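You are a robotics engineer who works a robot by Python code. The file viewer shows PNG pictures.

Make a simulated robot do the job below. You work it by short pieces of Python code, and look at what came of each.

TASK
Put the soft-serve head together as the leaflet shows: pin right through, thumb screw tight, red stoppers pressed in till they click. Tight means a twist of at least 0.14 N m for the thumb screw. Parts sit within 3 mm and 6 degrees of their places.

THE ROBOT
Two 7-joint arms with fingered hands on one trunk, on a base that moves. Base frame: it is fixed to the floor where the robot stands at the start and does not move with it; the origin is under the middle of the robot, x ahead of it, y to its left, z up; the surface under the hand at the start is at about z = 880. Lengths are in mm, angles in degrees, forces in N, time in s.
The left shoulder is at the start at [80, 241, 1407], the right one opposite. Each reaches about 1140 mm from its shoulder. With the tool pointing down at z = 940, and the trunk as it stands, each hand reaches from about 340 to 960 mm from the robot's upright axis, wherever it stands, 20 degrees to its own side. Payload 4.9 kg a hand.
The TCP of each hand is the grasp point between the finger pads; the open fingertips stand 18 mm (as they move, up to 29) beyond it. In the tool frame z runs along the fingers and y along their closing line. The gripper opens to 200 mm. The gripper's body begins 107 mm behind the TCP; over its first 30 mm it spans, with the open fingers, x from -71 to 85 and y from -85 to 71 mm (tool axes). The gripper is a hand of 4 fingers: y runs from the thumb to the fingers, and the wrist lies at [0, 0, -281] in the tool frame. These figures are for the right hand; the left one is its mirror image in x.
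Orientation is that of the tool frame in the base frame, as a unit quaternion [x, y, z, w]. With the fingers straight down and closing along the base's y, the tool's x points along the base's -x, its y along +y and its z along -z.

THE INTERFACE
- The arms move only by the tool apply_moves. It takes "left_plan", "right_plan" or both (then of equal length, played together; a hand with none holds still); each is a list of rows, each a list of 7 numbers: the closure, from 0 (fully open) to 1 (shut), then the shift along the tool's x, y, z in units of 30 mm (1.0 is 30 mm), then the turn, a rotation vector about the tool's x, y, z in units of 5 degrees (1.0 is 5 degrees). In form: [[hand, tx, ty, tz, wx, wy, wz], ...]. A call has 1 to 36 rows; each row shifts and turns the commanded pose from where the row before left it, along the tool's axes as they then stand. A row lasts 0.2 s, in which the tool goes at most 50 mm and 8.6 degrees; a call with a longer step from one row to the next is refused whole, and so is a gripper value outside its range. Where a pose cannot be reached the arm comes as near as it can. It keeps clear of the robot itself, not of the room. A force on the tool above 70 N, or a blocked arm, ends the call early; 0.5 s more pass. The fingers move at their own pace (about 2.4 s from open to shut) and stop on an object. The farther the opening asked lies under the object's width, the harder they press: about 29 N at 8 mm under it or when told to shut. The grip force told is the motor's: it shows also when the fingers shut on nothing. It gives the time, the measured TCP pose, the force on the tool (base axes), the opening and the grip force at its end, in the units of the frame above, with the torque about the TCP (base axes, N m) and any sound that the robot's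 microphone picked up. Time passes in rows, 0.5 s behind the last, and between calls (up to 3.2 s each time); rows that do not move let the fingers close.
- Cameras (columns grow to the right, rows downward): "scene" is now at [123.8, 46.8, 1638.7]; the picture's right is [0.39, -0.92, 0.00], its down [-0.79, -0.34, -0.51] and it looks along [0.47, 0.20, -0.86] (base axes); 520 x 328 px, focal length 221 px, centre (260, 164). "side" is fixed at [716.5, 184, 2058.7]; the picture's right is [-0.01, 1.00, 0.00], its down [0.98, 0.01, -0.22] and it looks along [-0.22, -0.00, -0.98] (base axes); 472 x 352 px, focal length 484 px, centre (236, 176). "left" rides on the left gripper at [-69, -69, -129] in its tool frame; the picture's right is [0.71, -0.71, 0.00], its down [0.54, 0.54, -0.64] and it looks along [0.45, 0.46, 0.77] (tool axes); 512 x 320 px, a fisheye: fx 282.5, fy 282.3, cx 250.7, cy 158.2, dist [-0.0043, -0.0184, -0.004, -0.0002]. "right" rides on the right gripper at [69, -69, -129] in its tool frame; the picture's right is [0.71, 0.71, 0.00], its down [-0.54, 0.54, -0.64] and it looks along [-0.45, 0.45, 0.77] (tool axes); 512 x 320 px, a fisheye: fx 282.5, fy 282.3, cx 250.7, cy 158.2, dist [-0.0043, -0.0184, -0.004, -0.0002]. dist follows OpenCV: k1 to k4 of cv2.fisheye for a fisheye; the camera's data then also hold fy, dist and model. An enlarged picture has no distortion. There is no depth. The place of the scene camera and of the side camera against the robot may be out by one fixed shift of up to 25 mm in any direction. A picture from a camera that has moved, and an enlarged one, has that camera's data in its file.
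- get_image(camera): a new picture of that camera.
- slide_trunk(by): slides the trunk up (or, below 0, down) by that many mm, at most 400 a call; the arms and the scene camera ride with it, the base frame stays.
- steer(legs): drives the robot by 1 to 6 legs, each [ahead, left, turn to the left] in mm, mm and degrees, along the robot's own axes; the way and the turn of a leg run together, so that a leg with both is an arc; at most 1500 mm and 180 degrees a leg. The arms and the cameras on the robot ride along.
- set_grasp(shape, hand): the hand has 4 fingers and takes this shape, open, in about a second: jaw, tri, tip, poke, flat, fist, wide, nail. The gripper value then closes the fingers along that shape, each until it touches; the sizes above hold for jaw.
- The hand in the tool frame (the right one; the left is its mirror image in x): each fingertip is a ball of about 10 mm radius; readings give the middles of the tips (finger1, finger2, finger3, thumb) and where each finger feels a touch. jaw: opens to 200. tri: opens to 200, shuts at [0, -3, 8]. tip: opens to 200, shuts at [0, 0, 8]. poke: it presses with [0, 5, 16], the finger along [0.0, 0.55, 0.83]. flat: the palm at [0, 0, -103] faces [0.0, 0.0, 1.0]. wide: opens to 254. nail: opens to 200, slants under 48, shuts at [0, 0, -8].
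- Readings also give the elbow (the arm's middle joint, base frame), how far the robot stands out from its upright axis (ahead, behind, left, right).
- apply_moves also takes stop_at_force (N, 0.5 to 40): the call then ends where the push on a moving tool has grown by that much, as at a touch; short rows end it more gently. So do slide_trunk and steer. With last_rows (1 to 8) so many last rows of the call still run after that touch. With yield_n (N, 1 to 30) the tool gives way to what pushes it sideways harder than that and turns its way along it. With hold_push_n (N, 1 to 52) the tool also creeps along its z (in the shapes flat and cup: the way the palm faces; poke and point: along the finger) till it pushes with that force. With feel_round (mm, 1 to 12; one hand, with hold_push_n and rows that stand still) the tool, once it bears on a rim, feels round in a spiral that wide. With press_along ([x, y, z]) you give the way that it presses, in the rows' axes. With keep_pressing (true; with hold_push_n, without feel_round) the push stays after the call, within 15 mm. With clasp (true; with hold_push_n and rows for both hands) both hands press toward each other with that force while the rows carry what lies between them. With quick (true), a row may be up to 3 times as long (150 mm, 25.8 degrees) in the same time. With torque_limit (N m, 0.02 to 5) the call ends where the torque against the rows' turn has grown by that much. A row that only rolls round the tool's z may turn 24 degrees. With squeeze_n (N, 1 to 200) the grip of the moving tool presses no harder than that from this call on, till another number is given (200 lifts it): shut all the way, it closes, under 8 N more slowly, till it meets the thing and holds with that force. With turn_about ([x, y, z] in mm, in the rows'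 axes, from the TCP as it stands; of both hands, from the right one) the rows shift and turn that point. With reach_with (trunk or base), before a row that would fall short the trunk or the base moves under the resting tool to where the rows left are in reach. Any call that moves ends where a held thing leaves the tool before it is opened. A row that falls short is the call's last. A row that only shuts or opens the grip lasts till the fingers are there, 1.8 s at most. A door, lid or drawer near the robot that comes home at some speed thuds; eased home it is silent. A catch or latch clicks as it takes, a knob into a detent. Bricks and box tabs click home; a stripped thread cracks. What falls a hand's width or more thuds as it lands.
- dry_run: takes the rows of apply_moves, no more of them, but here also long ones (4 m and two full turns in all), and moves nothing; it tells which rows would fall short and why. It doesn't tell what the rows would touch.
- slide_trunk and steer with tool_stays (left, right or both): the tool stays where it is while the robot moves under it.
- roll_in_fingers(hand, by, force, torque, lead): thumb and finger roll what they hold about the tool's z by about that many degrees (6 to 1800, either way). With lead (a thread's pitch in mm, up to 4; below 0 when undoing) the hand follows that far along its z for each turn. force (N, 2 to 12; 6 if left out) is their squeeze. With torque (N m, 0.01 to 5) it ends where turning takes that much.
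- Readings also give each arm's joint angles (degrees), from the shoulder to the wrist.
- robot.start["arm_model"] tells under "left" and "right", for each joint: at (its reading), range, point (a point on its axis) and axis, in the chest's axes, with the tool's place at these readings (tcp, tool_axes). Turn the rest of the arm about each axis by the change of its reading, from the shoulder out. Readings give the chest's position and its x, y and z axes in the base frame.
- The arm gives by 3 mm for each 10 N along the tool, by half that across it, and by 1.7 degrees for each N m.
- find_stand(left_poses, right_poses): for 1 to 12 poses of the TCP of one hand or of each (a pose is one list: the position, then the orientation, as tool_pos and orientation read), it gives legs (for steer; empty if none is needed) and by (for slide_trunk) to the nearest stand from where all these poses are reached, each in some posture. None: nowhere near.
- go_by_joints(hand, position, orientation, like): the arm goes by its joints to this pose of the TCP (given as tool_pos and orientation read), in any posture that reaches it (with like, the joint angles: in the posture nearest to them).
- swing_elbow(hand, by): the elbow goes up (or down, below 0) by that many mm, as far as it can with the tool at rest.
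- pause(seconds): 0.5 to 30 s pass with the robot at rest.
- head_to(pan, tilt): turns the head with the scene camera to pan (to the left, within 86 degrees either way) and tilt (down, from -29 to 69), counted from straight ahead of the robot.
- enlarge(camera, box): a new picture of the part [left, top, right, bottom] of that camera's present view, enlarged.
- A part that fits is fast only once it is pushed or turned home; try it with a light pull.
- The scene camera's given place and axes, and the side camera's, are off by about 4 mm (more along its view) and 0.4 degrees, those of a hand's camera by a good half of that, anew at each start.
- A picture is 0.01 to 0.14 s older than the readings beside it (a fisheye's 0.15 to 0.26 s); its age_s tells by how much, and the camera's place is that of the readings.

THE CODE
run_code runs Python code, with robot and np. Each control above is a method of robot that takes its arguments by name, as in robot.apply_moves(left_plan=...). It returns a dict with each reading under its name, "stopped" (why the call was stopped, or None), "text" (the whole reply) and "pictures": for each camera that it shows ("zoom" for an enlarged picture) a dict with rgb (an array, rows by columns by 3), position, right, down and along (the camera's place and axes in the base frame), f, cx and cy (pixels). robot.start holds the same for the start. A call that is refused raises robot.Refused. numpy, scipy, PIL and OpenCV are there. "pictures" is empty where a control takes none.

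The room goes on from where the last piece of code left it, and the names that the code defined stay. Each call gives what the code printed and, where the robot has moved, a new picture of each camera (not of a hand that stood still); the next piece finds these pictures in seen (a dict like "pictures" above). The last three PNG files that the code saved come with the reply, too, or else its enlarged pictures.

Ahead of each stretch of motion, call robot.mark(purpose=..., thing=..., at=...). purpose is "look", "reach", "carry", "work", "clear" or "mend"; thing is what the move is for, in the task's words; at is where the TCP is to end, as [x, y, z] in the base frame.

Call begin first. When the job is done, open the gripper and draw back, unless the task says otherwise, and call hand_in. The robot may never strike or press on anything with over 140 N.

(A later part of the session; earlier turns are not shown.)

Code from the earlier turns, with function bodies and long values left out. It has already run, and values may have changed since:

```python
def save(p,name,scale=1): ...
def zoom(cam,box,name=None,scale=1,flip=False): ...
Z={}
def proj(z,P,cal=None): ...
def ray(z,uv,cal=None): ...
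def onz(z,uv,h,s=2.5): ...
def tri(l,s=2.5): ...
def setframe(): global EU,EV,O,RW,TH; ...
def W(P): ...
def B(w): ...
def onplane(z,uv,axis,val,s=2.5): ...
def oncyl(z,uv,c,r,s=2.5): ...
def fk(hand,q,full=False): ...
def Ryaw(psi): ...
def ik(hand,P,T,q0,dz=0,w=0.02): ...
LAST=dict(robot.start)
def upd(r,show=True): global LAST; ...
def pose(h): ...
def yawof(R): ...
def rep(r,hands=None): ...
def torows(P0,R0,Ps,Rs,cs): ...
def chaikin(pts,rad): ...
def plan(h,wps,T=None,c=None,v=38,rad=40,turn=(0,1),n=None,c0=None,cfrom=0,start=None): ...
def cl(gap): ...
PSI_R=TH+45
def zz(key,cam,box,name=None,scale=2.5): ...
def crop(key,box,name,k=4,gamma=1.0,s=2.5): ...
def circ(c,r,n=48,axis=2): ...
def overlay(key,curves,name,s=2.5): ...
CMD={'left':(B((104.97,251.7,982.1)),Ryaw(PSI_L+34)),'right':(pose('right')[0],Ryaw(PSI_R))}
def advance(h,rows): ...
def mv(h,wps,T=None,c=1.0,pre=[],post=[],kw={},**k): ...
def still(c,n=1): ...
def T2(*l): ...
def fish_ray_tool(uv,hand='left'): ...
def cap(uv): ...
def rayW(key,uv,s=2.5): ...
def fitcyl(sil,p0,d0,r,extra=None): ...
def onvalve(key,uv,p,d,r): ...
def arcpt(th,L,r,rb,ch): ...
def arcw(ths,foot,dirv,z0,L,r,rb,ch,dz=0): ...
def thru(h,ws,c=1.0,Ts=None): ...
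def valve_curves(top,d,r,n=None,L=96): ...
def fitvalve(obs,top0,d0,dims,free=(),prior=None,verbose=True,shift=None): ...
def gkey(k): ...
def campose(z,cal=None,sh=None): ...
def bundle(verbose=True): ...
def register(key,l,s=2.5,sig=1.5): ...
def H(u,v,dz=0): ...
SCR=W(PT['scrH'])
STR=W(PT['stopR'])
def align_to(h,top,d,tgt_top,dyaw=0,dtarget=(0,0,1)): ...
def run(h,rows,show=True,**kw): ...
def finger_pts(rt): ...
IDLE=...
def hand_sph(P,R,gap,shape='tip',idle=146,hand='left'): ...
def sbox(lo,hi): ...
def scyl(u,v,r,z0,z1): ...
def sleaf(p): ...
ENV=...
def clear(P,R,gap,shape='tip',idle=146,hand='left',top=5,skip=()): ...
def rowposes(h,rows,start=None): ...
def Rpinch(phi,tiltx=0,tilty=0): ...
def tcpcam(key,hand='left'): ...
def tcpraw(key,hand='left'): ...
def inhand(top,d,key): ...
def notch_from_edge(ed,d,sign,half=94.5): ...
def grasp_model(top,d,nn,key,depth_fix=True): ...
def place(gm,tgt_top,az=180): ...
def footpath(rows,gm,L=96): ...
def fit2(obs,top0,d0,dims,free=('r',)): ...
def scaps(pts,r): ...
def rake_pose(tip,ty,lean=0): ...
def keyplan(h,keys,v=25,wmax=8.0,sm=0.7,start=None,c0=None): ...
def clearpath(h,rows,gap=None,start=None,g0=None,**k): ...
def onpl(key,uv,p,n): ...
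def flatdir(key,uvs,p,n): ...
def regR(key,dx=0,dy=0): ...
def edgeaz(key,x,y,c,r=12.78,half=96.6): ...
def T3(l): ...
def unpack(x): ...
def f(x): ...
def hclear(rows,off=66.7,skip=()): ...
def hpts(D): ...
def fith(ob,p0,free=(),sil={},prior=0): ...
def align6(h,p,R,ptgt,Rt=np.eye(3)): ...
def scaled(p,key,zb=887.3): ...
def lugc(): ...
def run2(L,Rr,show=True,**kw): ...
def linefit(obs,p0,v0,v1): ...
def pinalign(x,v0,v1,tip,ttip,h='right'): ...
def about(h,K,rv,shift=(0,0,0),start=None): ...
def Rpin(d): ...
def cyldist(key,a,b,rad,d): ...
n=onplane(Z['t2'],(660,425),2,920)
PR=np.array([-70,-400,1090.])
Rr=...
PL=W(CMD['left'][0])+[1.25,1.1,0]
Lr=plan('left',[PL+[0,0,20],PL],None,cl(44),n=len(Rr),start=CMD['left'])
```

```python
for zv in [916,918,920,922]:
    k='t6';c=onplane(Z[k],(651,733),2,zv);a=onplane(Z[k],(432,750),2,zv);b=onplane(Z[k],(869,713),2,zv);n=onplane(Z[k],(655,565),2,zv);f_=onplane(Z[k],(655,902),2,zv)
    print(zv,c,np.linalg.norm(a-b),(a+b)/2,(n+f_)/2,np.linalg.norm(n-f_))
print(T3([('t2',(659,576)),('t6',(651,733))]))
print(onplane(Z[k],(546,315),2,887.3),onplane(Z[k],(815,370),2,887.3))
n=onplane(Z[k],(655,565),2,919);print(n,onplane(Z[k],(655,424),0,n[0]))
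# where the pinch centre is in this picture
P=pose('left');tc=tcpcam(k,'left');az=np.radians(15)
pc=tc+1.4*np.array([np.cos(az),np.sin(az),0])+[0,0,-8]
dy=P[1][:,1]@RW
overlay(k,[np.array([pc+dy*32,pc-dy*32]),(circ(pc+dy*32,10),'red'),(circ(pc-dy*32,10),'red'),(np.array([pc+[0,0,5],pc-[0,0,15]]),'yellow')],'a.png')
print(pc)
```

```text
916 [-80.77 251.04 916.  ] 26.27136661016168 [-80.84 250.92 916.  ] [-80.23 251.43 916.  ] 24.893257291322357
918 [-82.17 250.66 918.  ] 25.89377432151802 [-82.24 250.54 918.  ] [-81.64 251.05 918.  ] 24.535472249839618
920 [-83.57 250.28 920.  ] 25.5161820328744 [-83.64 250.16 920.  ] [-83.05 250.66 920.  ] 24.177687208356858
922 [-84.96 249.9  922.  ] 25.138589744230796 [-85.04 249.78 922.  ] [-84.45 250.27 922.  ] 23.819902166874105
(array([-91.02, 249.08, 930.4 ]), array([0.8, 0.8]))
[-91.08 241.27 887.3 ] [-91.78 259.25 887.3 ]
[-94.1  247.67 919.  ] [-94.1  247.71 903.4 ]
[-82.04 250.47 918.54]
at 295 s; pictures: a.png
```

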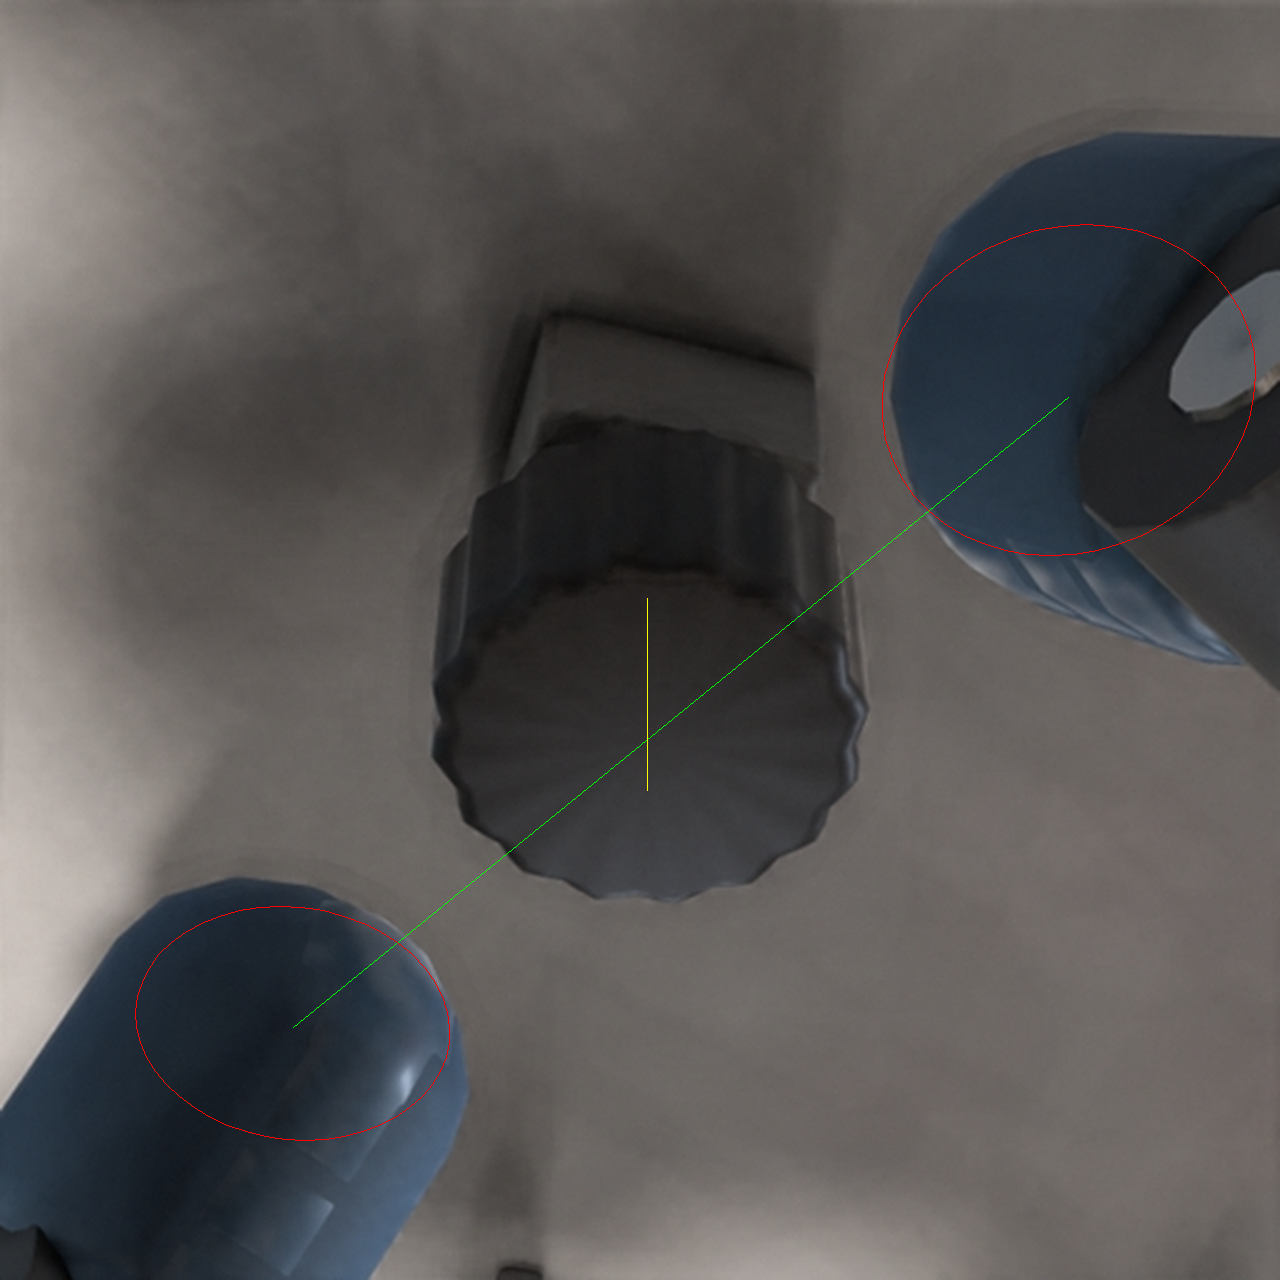

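```python
CMD['left']=(CMD['left'][0]+[0,0,4.8],CMD['left'][1])
P0=W(CMD['left'][0]);P1=P0+[-0.7,0,-6.5]
robot.mark(purpose='reach',thing='thumb screw',at=[float(a) for a in B(P1)])
rows=torows(*CMD['left'],[B(P0+[-0.5,0,-4]),B(P1)],[CMD['left'][1]]*2,[cl(40),cl(34)])+still(1.0,3)
r=run('left',rows,squeeze_n=6)
print(LAST['left_fingertips'],r.get('left_touch'))
zz('t8','left',[190,70,310,190],'t8.png');print(tcpcam('t8','left'))
```

```text
t 297.7 stopped: None
left W [-85.51 252.23 918.6 ] yaw -95.43 zax [0.22 0.07] F [ 0.16 -0.84 -0.5 ] T [ 0.   -0.02 -0.01] gap 20.9 grip 5.6
left_mean force: [0.07, 0.02, -0.2]
left_touch: [-, [-0.1, 11.8, 8.0], -, [0.1, -12.9, 7.8]]
right_mean force: [-0.06, -0.25, -0.02]
left joints allow a turn about the tool's z of: [240.0, -130.0]
cmd [-85.05 251.3  918.3 ]
[[-123.9, 0.6, 2.1], [0.1, 19.0, 7.9], [123.9, -0.3, 1.9], [-0.1, -19.8, 8.2]] [None, [-0.1, 11.8, 8.0], None, [0.1, -12.9, 7.8]]
[-85.98 249.97 919.55]
at 298 s; pictures: scene, left, side, t8.png
```

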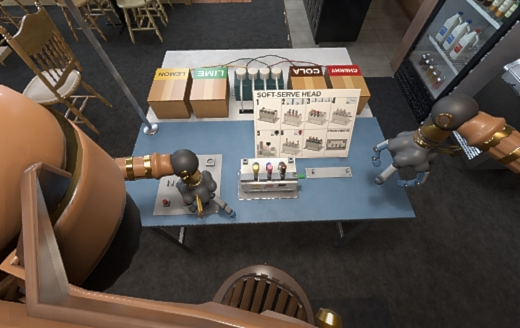

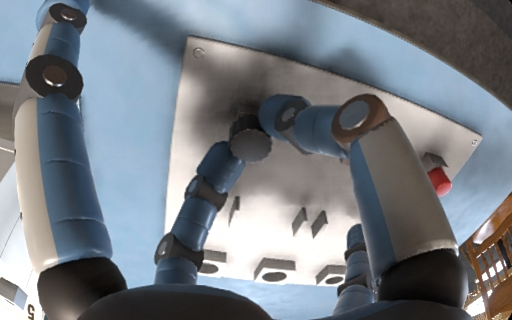

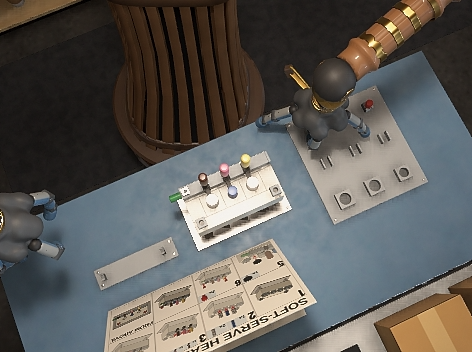

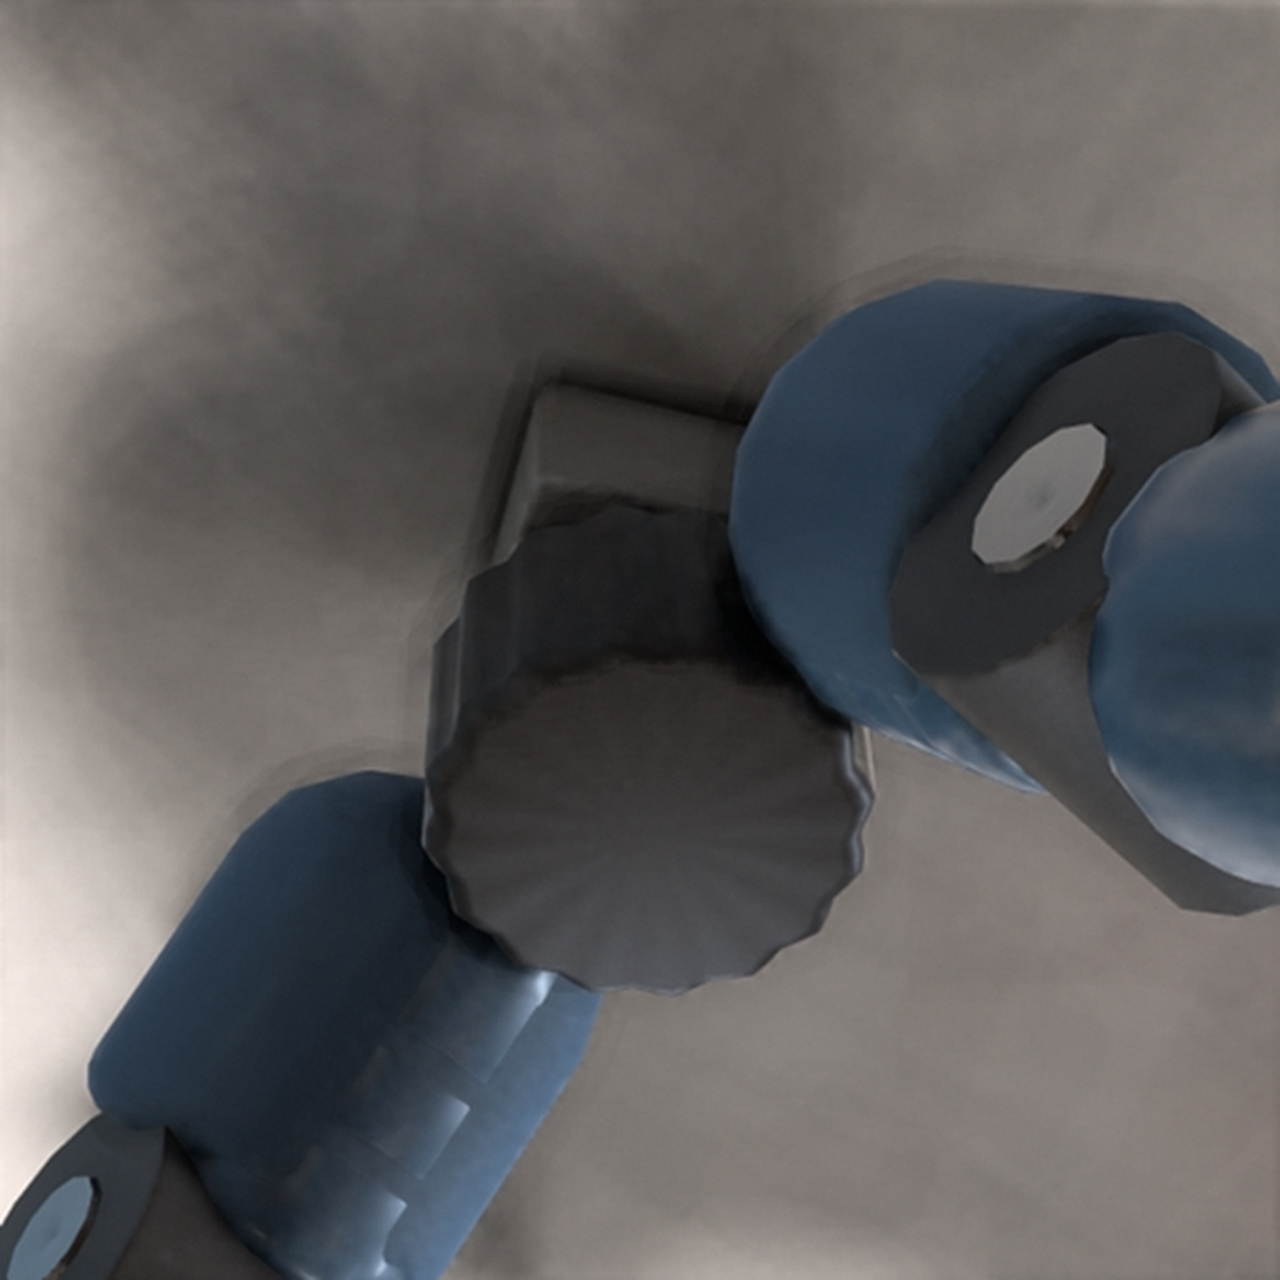

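```python
P0=W(CMD['left'][0]);R0=CMD['left'][1]
Pb=np.array([-42.3,-93.4,1078.])
lift=thru('left',[P0+[0,0,dz] for dz in [2,6,12,20]],1.0)
st=(B(P0+[0,0,20]),R0)
for route in [[[-80,245,1010],[-45,170,1135],[-42,-90,1138],Pb],[[-75,245,1010],[-25,170,1132],[-30,-95,1132],Pb]]:
    rows=plan('left',route,Rpinch(-33),1.0,v=36,rad=40,start=st)
    print(len(rows),clearpath('left',lift+rows,gap=21,idle=130,skip=('screw',)))
    tips=[W(p)+[0,0,-32] for p,R in rowposes('left',lift+rows)]
    print(sorted([(round(float(min(f(np.array(tips[5:])))),1),n) for n,f in ENV.items() if n!='screw'])[:4])
    print(robot.dry_run(left_plan=lift+rows)['text'][:300])
print(IDLE.keys())
for ph in [-20,-30,-40,-50,-60]:
    print(ph,[clear(B([-41,-93.1,1056]),Rpinch(ph),g,idle=i,top=2,skip=('boss',)) for g,i in [(21,116),(28,146)]])
```

```text
19 [(14.0, 'plate', 0, 0), (17.3, 'hBrown', 1, 20), (18.3, 'table', 0, 0), (24.1, 'boss', 0, 22), (24.3, 'hYellow', 0, 14), (25.1, 'hPink', 0, 16)]
[(10.3, 'boss'), (11.0, 'hPink'), (11.2, 'hYellow'), (11.9, 'hBrown')]
every row is in reach
left fingertips at the last pose, as now bent (base frame): [[501.0, -39.0, 1075.0], [538.0, 81.0, 1070.0], [537.0, 206.0, 1076.0], [499.0, 86.0, 1070.0]]
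19 [(14.0, 'plate', 0, 0), (15.4, 'hBrown', 1, 19), (18.3, 'table', 0, 0), (19.0, 'hYellow', 1, 15), (19.2, 'hPink', 1, 16), (24.1, 'boss', 0, 22)]
[(6.7, 'hPink'), (9.9, 'hYellow'), (10.3, 'boss'), (10.5, 'hBrown')]
every row is in reach
left fingertips at the last pose, as now bent (base frame): [[501.0, -39.0, 1075.0], [538.0, 81.0, 1070.0], [537.0, 206.0, 1076.0], [499.0, 87.0, 1070.0]]
dict_keys([146, 130, 116])
-20 [[(3.1, 'blue', 2), (11.6, 'hPink', 2)], [(13.6, 'lugs', 0), (19.8, 'hPink', 2)]]
-30 [[(4.3, 'blue', 2), (12.2, 'lugs', 0)], [(13.0, 'lugs', 1), (18.7, 'hBrown', 1)]]
-40 [[(11.9, 'lugs', 1), (13.0, 'hBrown', 1)], [(12.3, 'lugs', 1), (13.4, 'hBrown', 1)]]
-50 [[(6.9, 'hBrown', 1), (11.7, 'lugs', 1)], [(7.2, 'hBrown', 1), (11.8, 'lugs', 1)]]
-60 [[(0.3, 'hBrown', 1), (11.7, 'lugs', 1)], [(0.5, 'hBrown', 1), (11.7, 'lugs', 1)]]
at 298 s; pictures: scene, side
```

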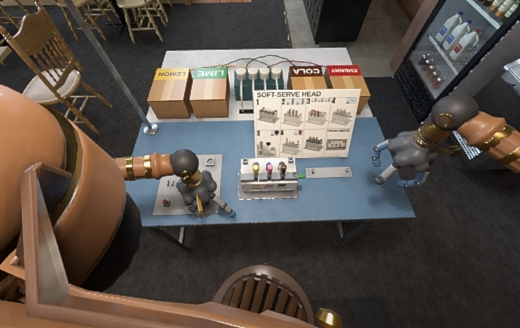

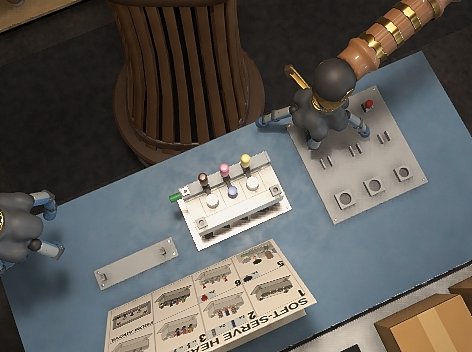

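```python
robot.mark(purpose='carry',thing='thumb screw',at=[float(a) for a in B(Pb)])
r=run('left',lift,stop_at_force=4)
print(LAST['left_fingertips'],r.get('left_touch'))
zz('t9','left',[190,70,310,190],'t9.png');
zz('ta','scene',[185,190,225,215],'ta.png');
```

```text
t 299.2 stopped: None
left W [-85.35 251.39 937.1 ] yaw -95.43 zax [0.22 0.07] F [-0.31 -1.4   0.4 ] T [ 0.    0.   -0.03] gap 20.9 grip 5.8
left_touch: [-, [-0.2, 11.6, 8.1], -, [0.1, -12.4, 8.3]]
left joints allow a turn about the tool's z of: [240.0, -130.0]
cmd [-85.05 251.3  938.3 ]
[[-116.3, -0.5, 7.2], [0.1, 19.0, 7.9], [116.5, 0.2, 6.5], [-0.1, -19.8, 8.2]] [None, [-0.2, 11.6, 8.1], None, [0.1, -12.4, 8.3]]
at 299 s; pictures: scene, left, side, t9.png, ta.png
```

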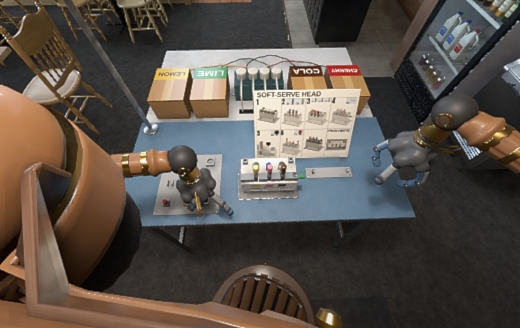

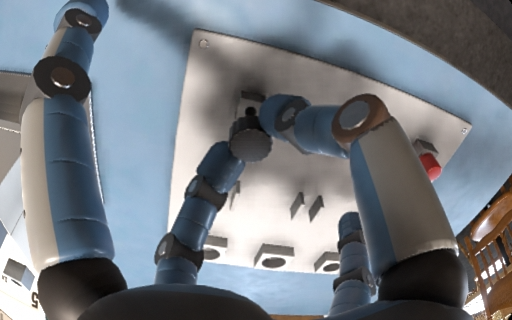

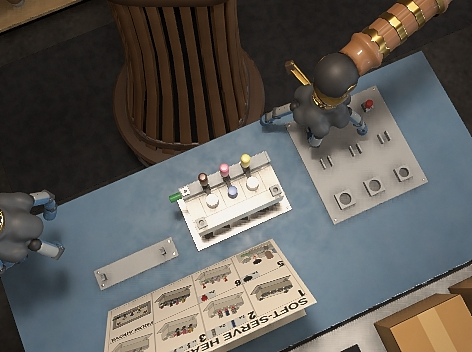

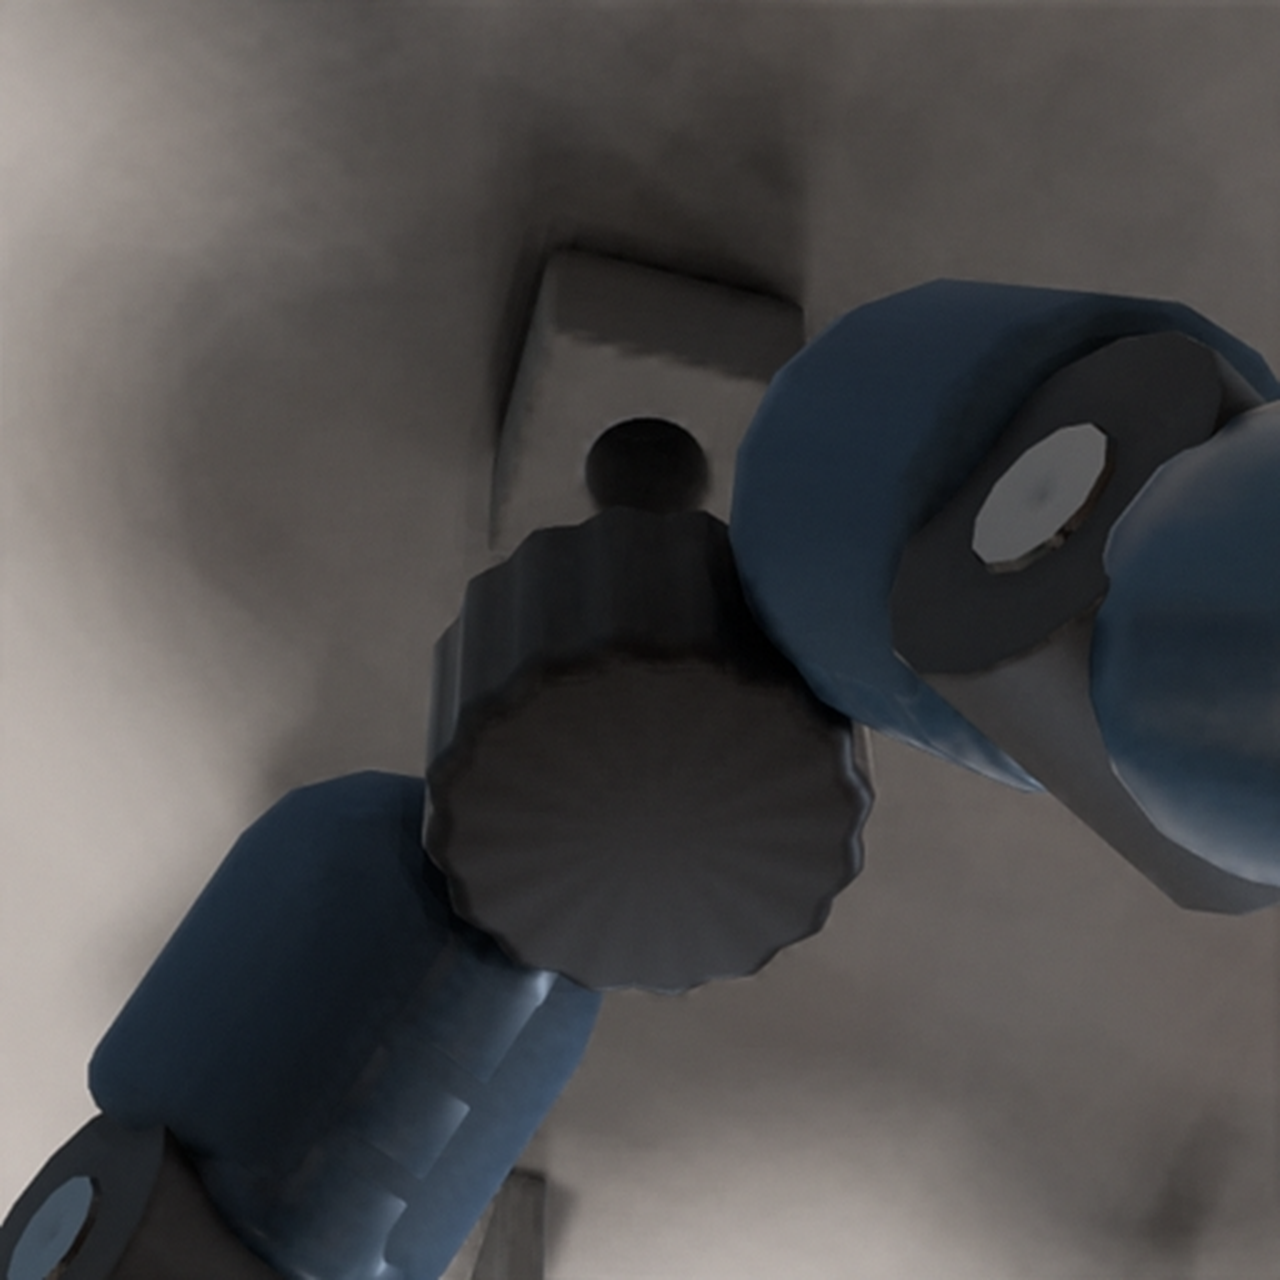

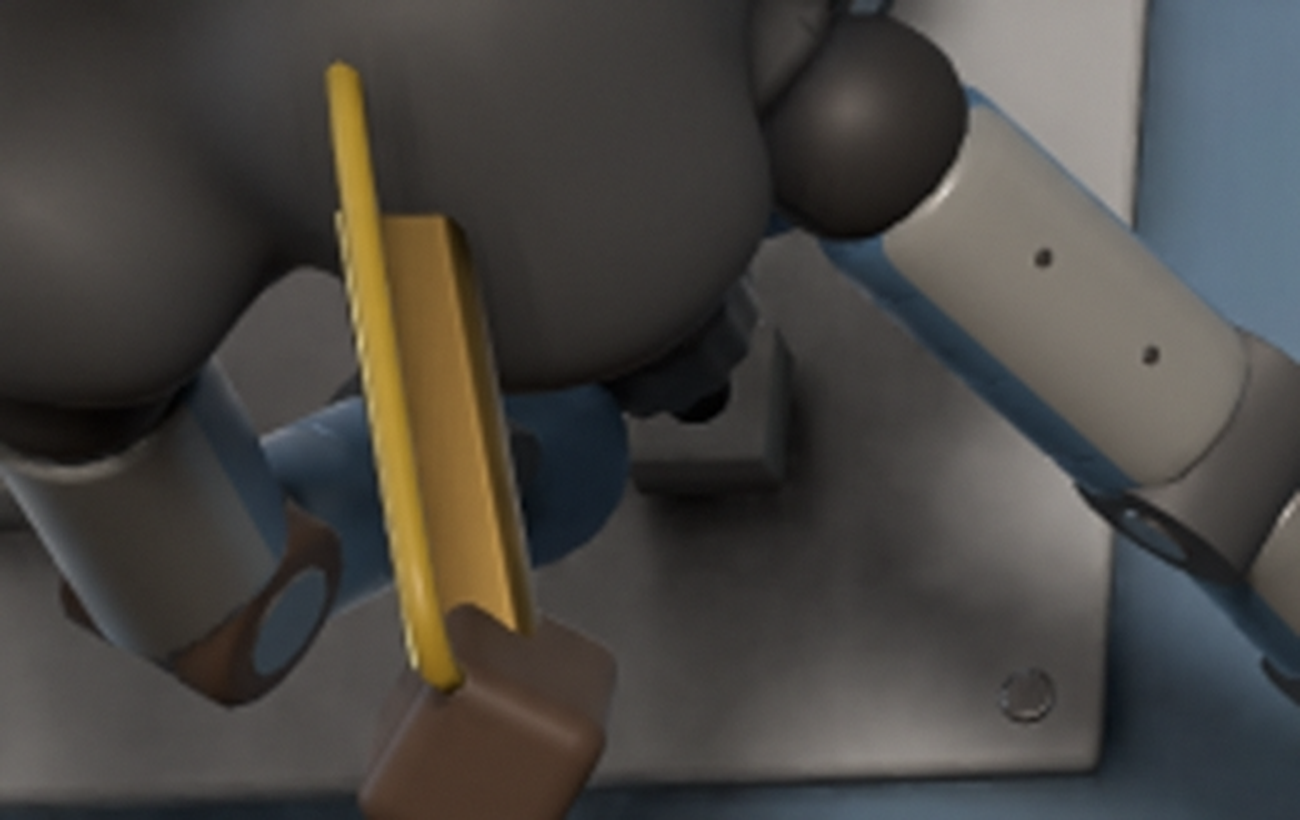

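```python
k='t9';a=onplane(Z[k],(556,249),2,887.3);b=onplane(Z[k],(553,335),0,a[0]);print(a,b,onplane(Z[k],(803,310),2,887.3))
hc=onplane(Z[k],(647,468),2,b[2]);tc=tcpcam(k,'left');print('hole',hc,'tc',tc,'rel',hc-tc)
print(np.linalg.norm(onplane(Z[k],(585,468),2,b[2])-onplane(Z[k],(709,468),2,b[2])))
print('top',onplane(Z[k],(649,826),2,919.5+tc[2]-919.55)-tc)
Pb=np.array([-42.6,-93.4,1076.])
rows=plan('left',[[-80,245,1010],[-45,175,1143],[-42,-92,1146],Pb],Rpinch(-38),1.0,v=33,rad=40,start=CMD['left'])
print(len(rows),clearpath('left',rows,gap=21,idle=116,skip=('screw',)))
tips=[W(p)+[0,0,-32] for p,R in rowposes('left',rows)]
print(sorted([(round(float(min(f(np.array(tips[2:])))),1),n) for n,f in ENV.items() if n!='screw'])[:4])
d=robot.dry_run(left_plan=rows)['text'];print(d[:200])
if d.startswith('every'):
    robot.mark(purpose='carry',thing='thumb screw',at=[float(a) for a in B(Pb)])
    r=run('left',rows)
    print(LAST['left_fingertips'],r.get('left_touch'))
    zz('u1','left',[190,70,310,190],'u1.png');print(tcpcam('u1','left'))
    zz('u2','right',[225,245,285,305],'u2.png');
```

```text
[-92.28 241.61 887.3 ] [-92.28 241.71 899.48] [-92.26 259.27 887.3 ]
hole [-84.28 250.2  899.48] tc [-85.84 249.8  939.24] rel [  1.57   0.4  -39.77]
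8.35402299159386
top [ 1.3   0.43 -0.05]
22 [(15.4, 'hBrown', 1, 20), (22.0, 'boss', 0, 21), (26.8, 'blue', 2, 21), (31.5, 'hYellow', 0, 12), (31.7, 'lugs', 0, 21), (33.1, 'hPink', 0, 13)]
[(8.3, 'boss'), (18.4, 'hYellow'), (18.7, 'lugs'), (19.0, 'hPink')]
every row is in reach
left fingertips at the last pose, as now bent (base frame): [[492.0, -29.0, 1068.0], [537.0, 79.0, 1068.0], [546.0, 196.0, 1070.0], [499.0, 88.0, 1068.0]]
t 304.0 stopped: None
left W [ -43.56  -93.38 1077.  ] yaw -103.24 zax [0.11 0.03] F [ 0.11 -0.49 -0.2 ] T [ 0.01 -0.03 -0.01] gap 20.7 grip 6.5
left_touch: [-, [0.0, 11.8, 8.4], -, [-0.1, -11.9, 7.9]]
left joints allow a turn about the tool's z of: [250.0, -110.0]
cmd [ -42.6  -93.4 1076. ]
[[-116.3, -0.5, 7.2], [0.0, 20.2, 7.7], [116.5, 0.2, 6.5], [-0.1, -19.8, 8.2]] [None, [0.0, 11.8, 8.4], None, [-0.1, -11.9, 7.9]]
[ -43.46  -95.5  1077.35]
at 304 s; pictures: scene, left, side, u1.png, u2.png
```

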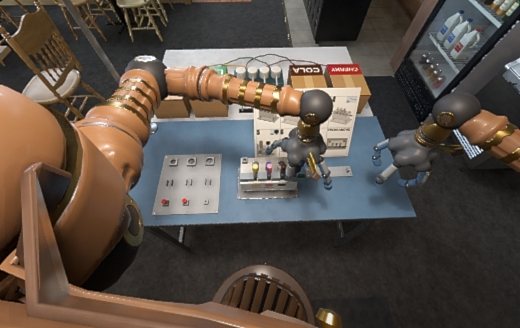

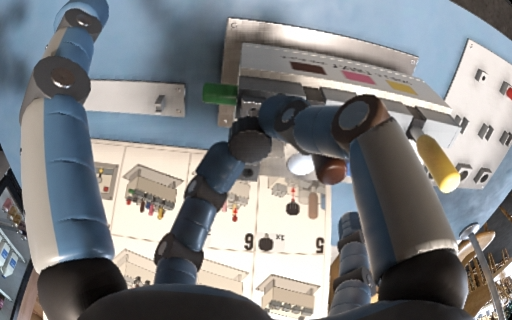

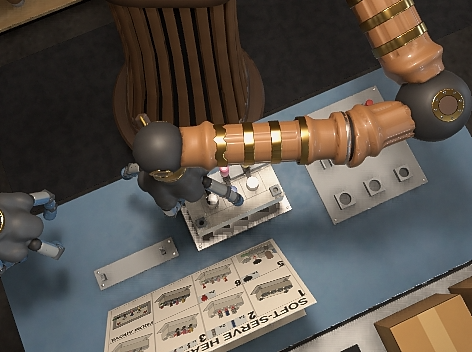

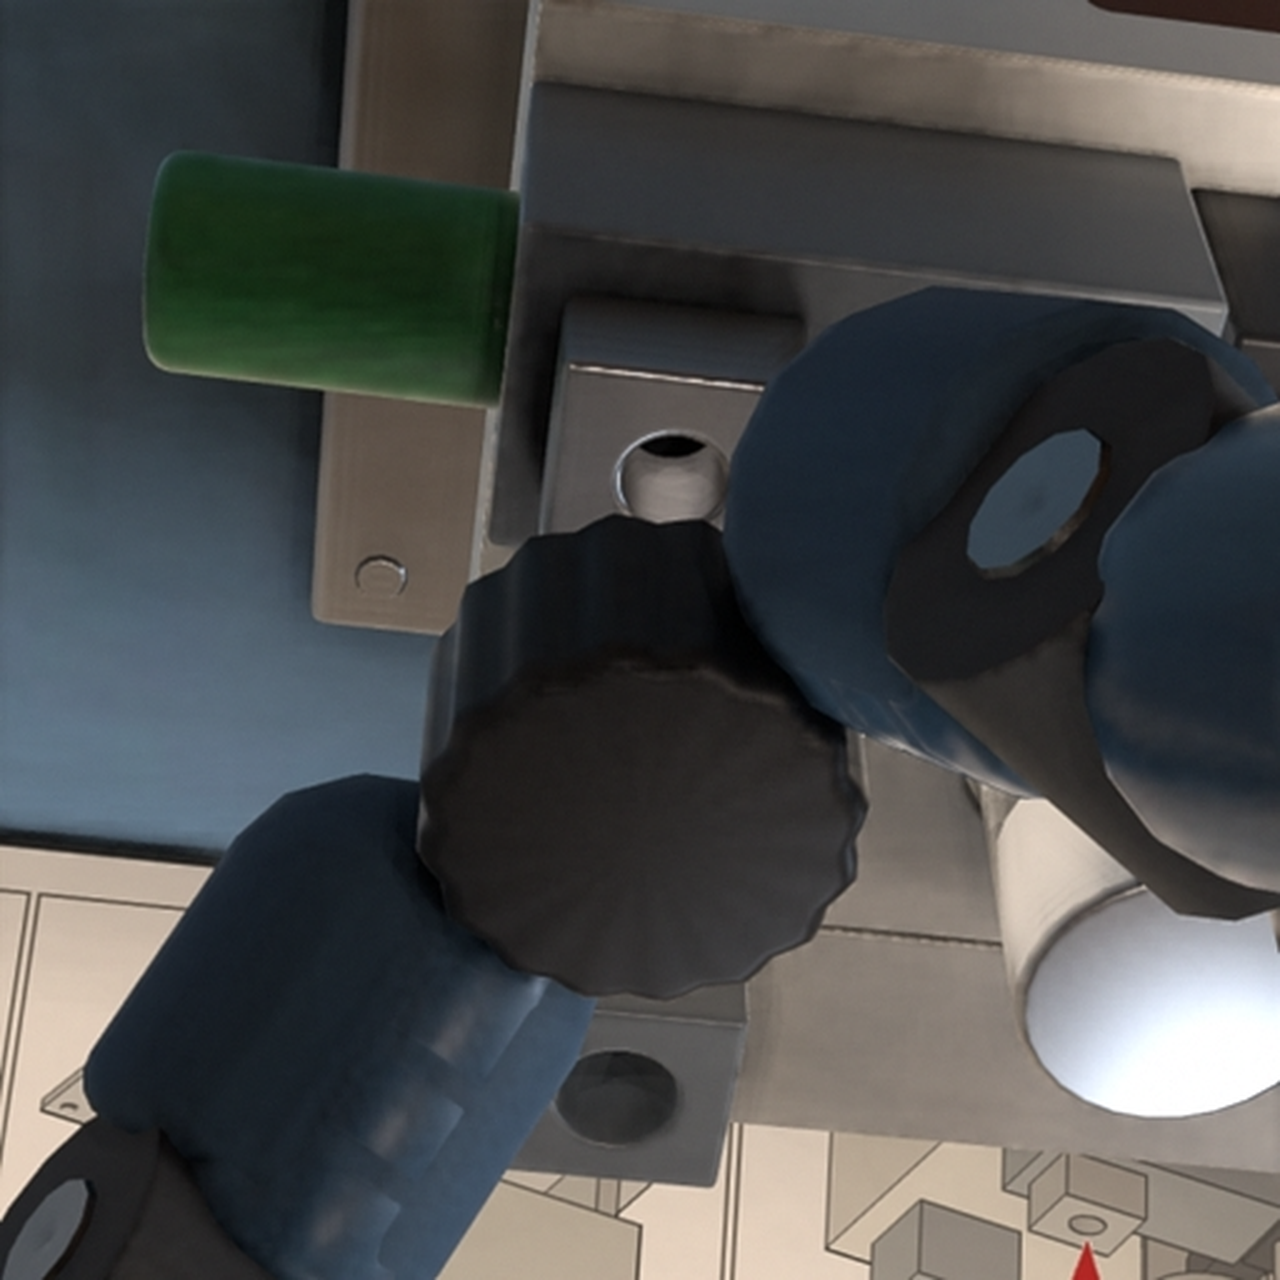

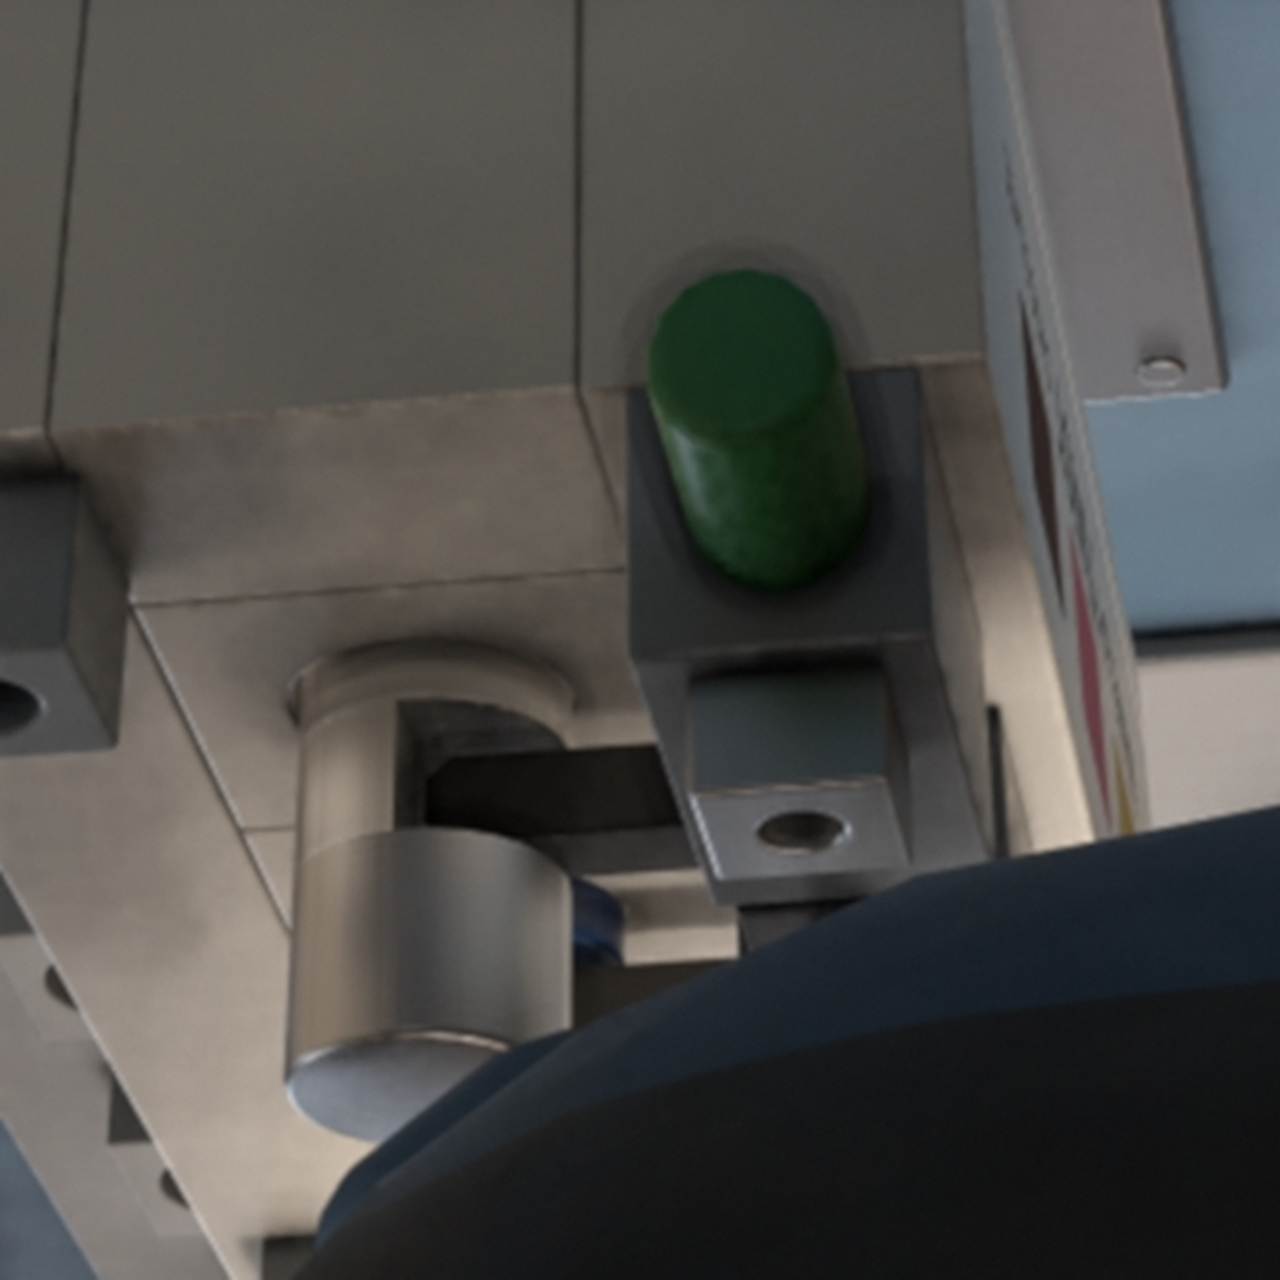

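```python
k='u1';tc=tcpcam(k,'left')
hc=onplane(Z[k],(671,481),2,1035.7);print('hole',hc,'rel',hc-tc)
print('STR',onplane(Z[k],(617,1097),2,1018),STR, T3([('u1',(671,481)),('u2',(803,831))]))
register(k,[(SCR,(671,481)),(STR,(617,1097))],sig=3);tc=tcpcam(k,'left');print(tc)
top=onplane(Z[k],(644,830),2,tc[2]-0.05);print('top',top,top-tc)
n=onplane(Z[k],(644,660),2,tc[2]);print(n,onplane(Z[k],(644,519),0,n[0]))
k='t9';tc9=tcpcam(k,'left');n=onplane(Z[k],(649,656),2,tc9[2]);print(n-tc9,onplane(Z[k],(649,510),0,n[0])-tc9)
```

```text
hole [ -39.73  -93.4  1035.7 ] rel [  3.73   2.09 -41.65]
STR [  34.39  -88.34 1018.  ] [  33.11  -88.04 1017.65] (array([ -40.52,  -93.52, 1037.37]), array([0.18, 0.18]))
u1 shift [-0.54  0.4  -1.13] maxres 0.01
[ -44.01  -95.1  1076.22]
top [ -42.07  -95.07 1076.17] [ 1.94  0.03 -0.05]
[ -53.66  -96.54 1076.22] [ -53.66  -96.55 1061.79]
[-12.15  10.57   0.  ] [-12.15  10.58 -14.99]
at 304 s; pictures: none, as the robot has not moved
```

```python
P0=W(CMD['left'][0]);P1=P0+[1.1,2.0,-6.5]
robot.mark(purpose='carry',thing='thumb screw',at=[float(a) for a in B(P1)])
r=run('left',thru('left',[P0+[0.8,1.4,-2.5],P0+[1.1,2,-5],P1],1.0),stop_at_force=2.5)
zz('u3','left',[190,70,310,190],'u3.png');print(tcpcam('u3','left'))
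zz('u4','right',[240,262,285,307],'u4.png');
zz('u5','scene',[275,150,315,175],'u5.png');
```

```text
t 305.1 stopped: None
left W [ -42.48  -92.23 1069.8 ] yaw -103.24 zax [0.11 0.03] F [ 0.72 -0.11 -1.3 ] T [-0.05  0.02  0.  ] gap 20.7 grip 6.1
left_touch: [-, [0.2, 12.4, 7.5], -, [-0.9, -12.6, 7.7]]
left joints allow a turn about the tool's z of: [250.0, -110.0]
cmd [ -41.5  -91.4 1069.5]
[ -42.48  -92.87 1071.05]
at 305 s; pictures: scene, left, side, u3.png, u4.png, u5.png
```

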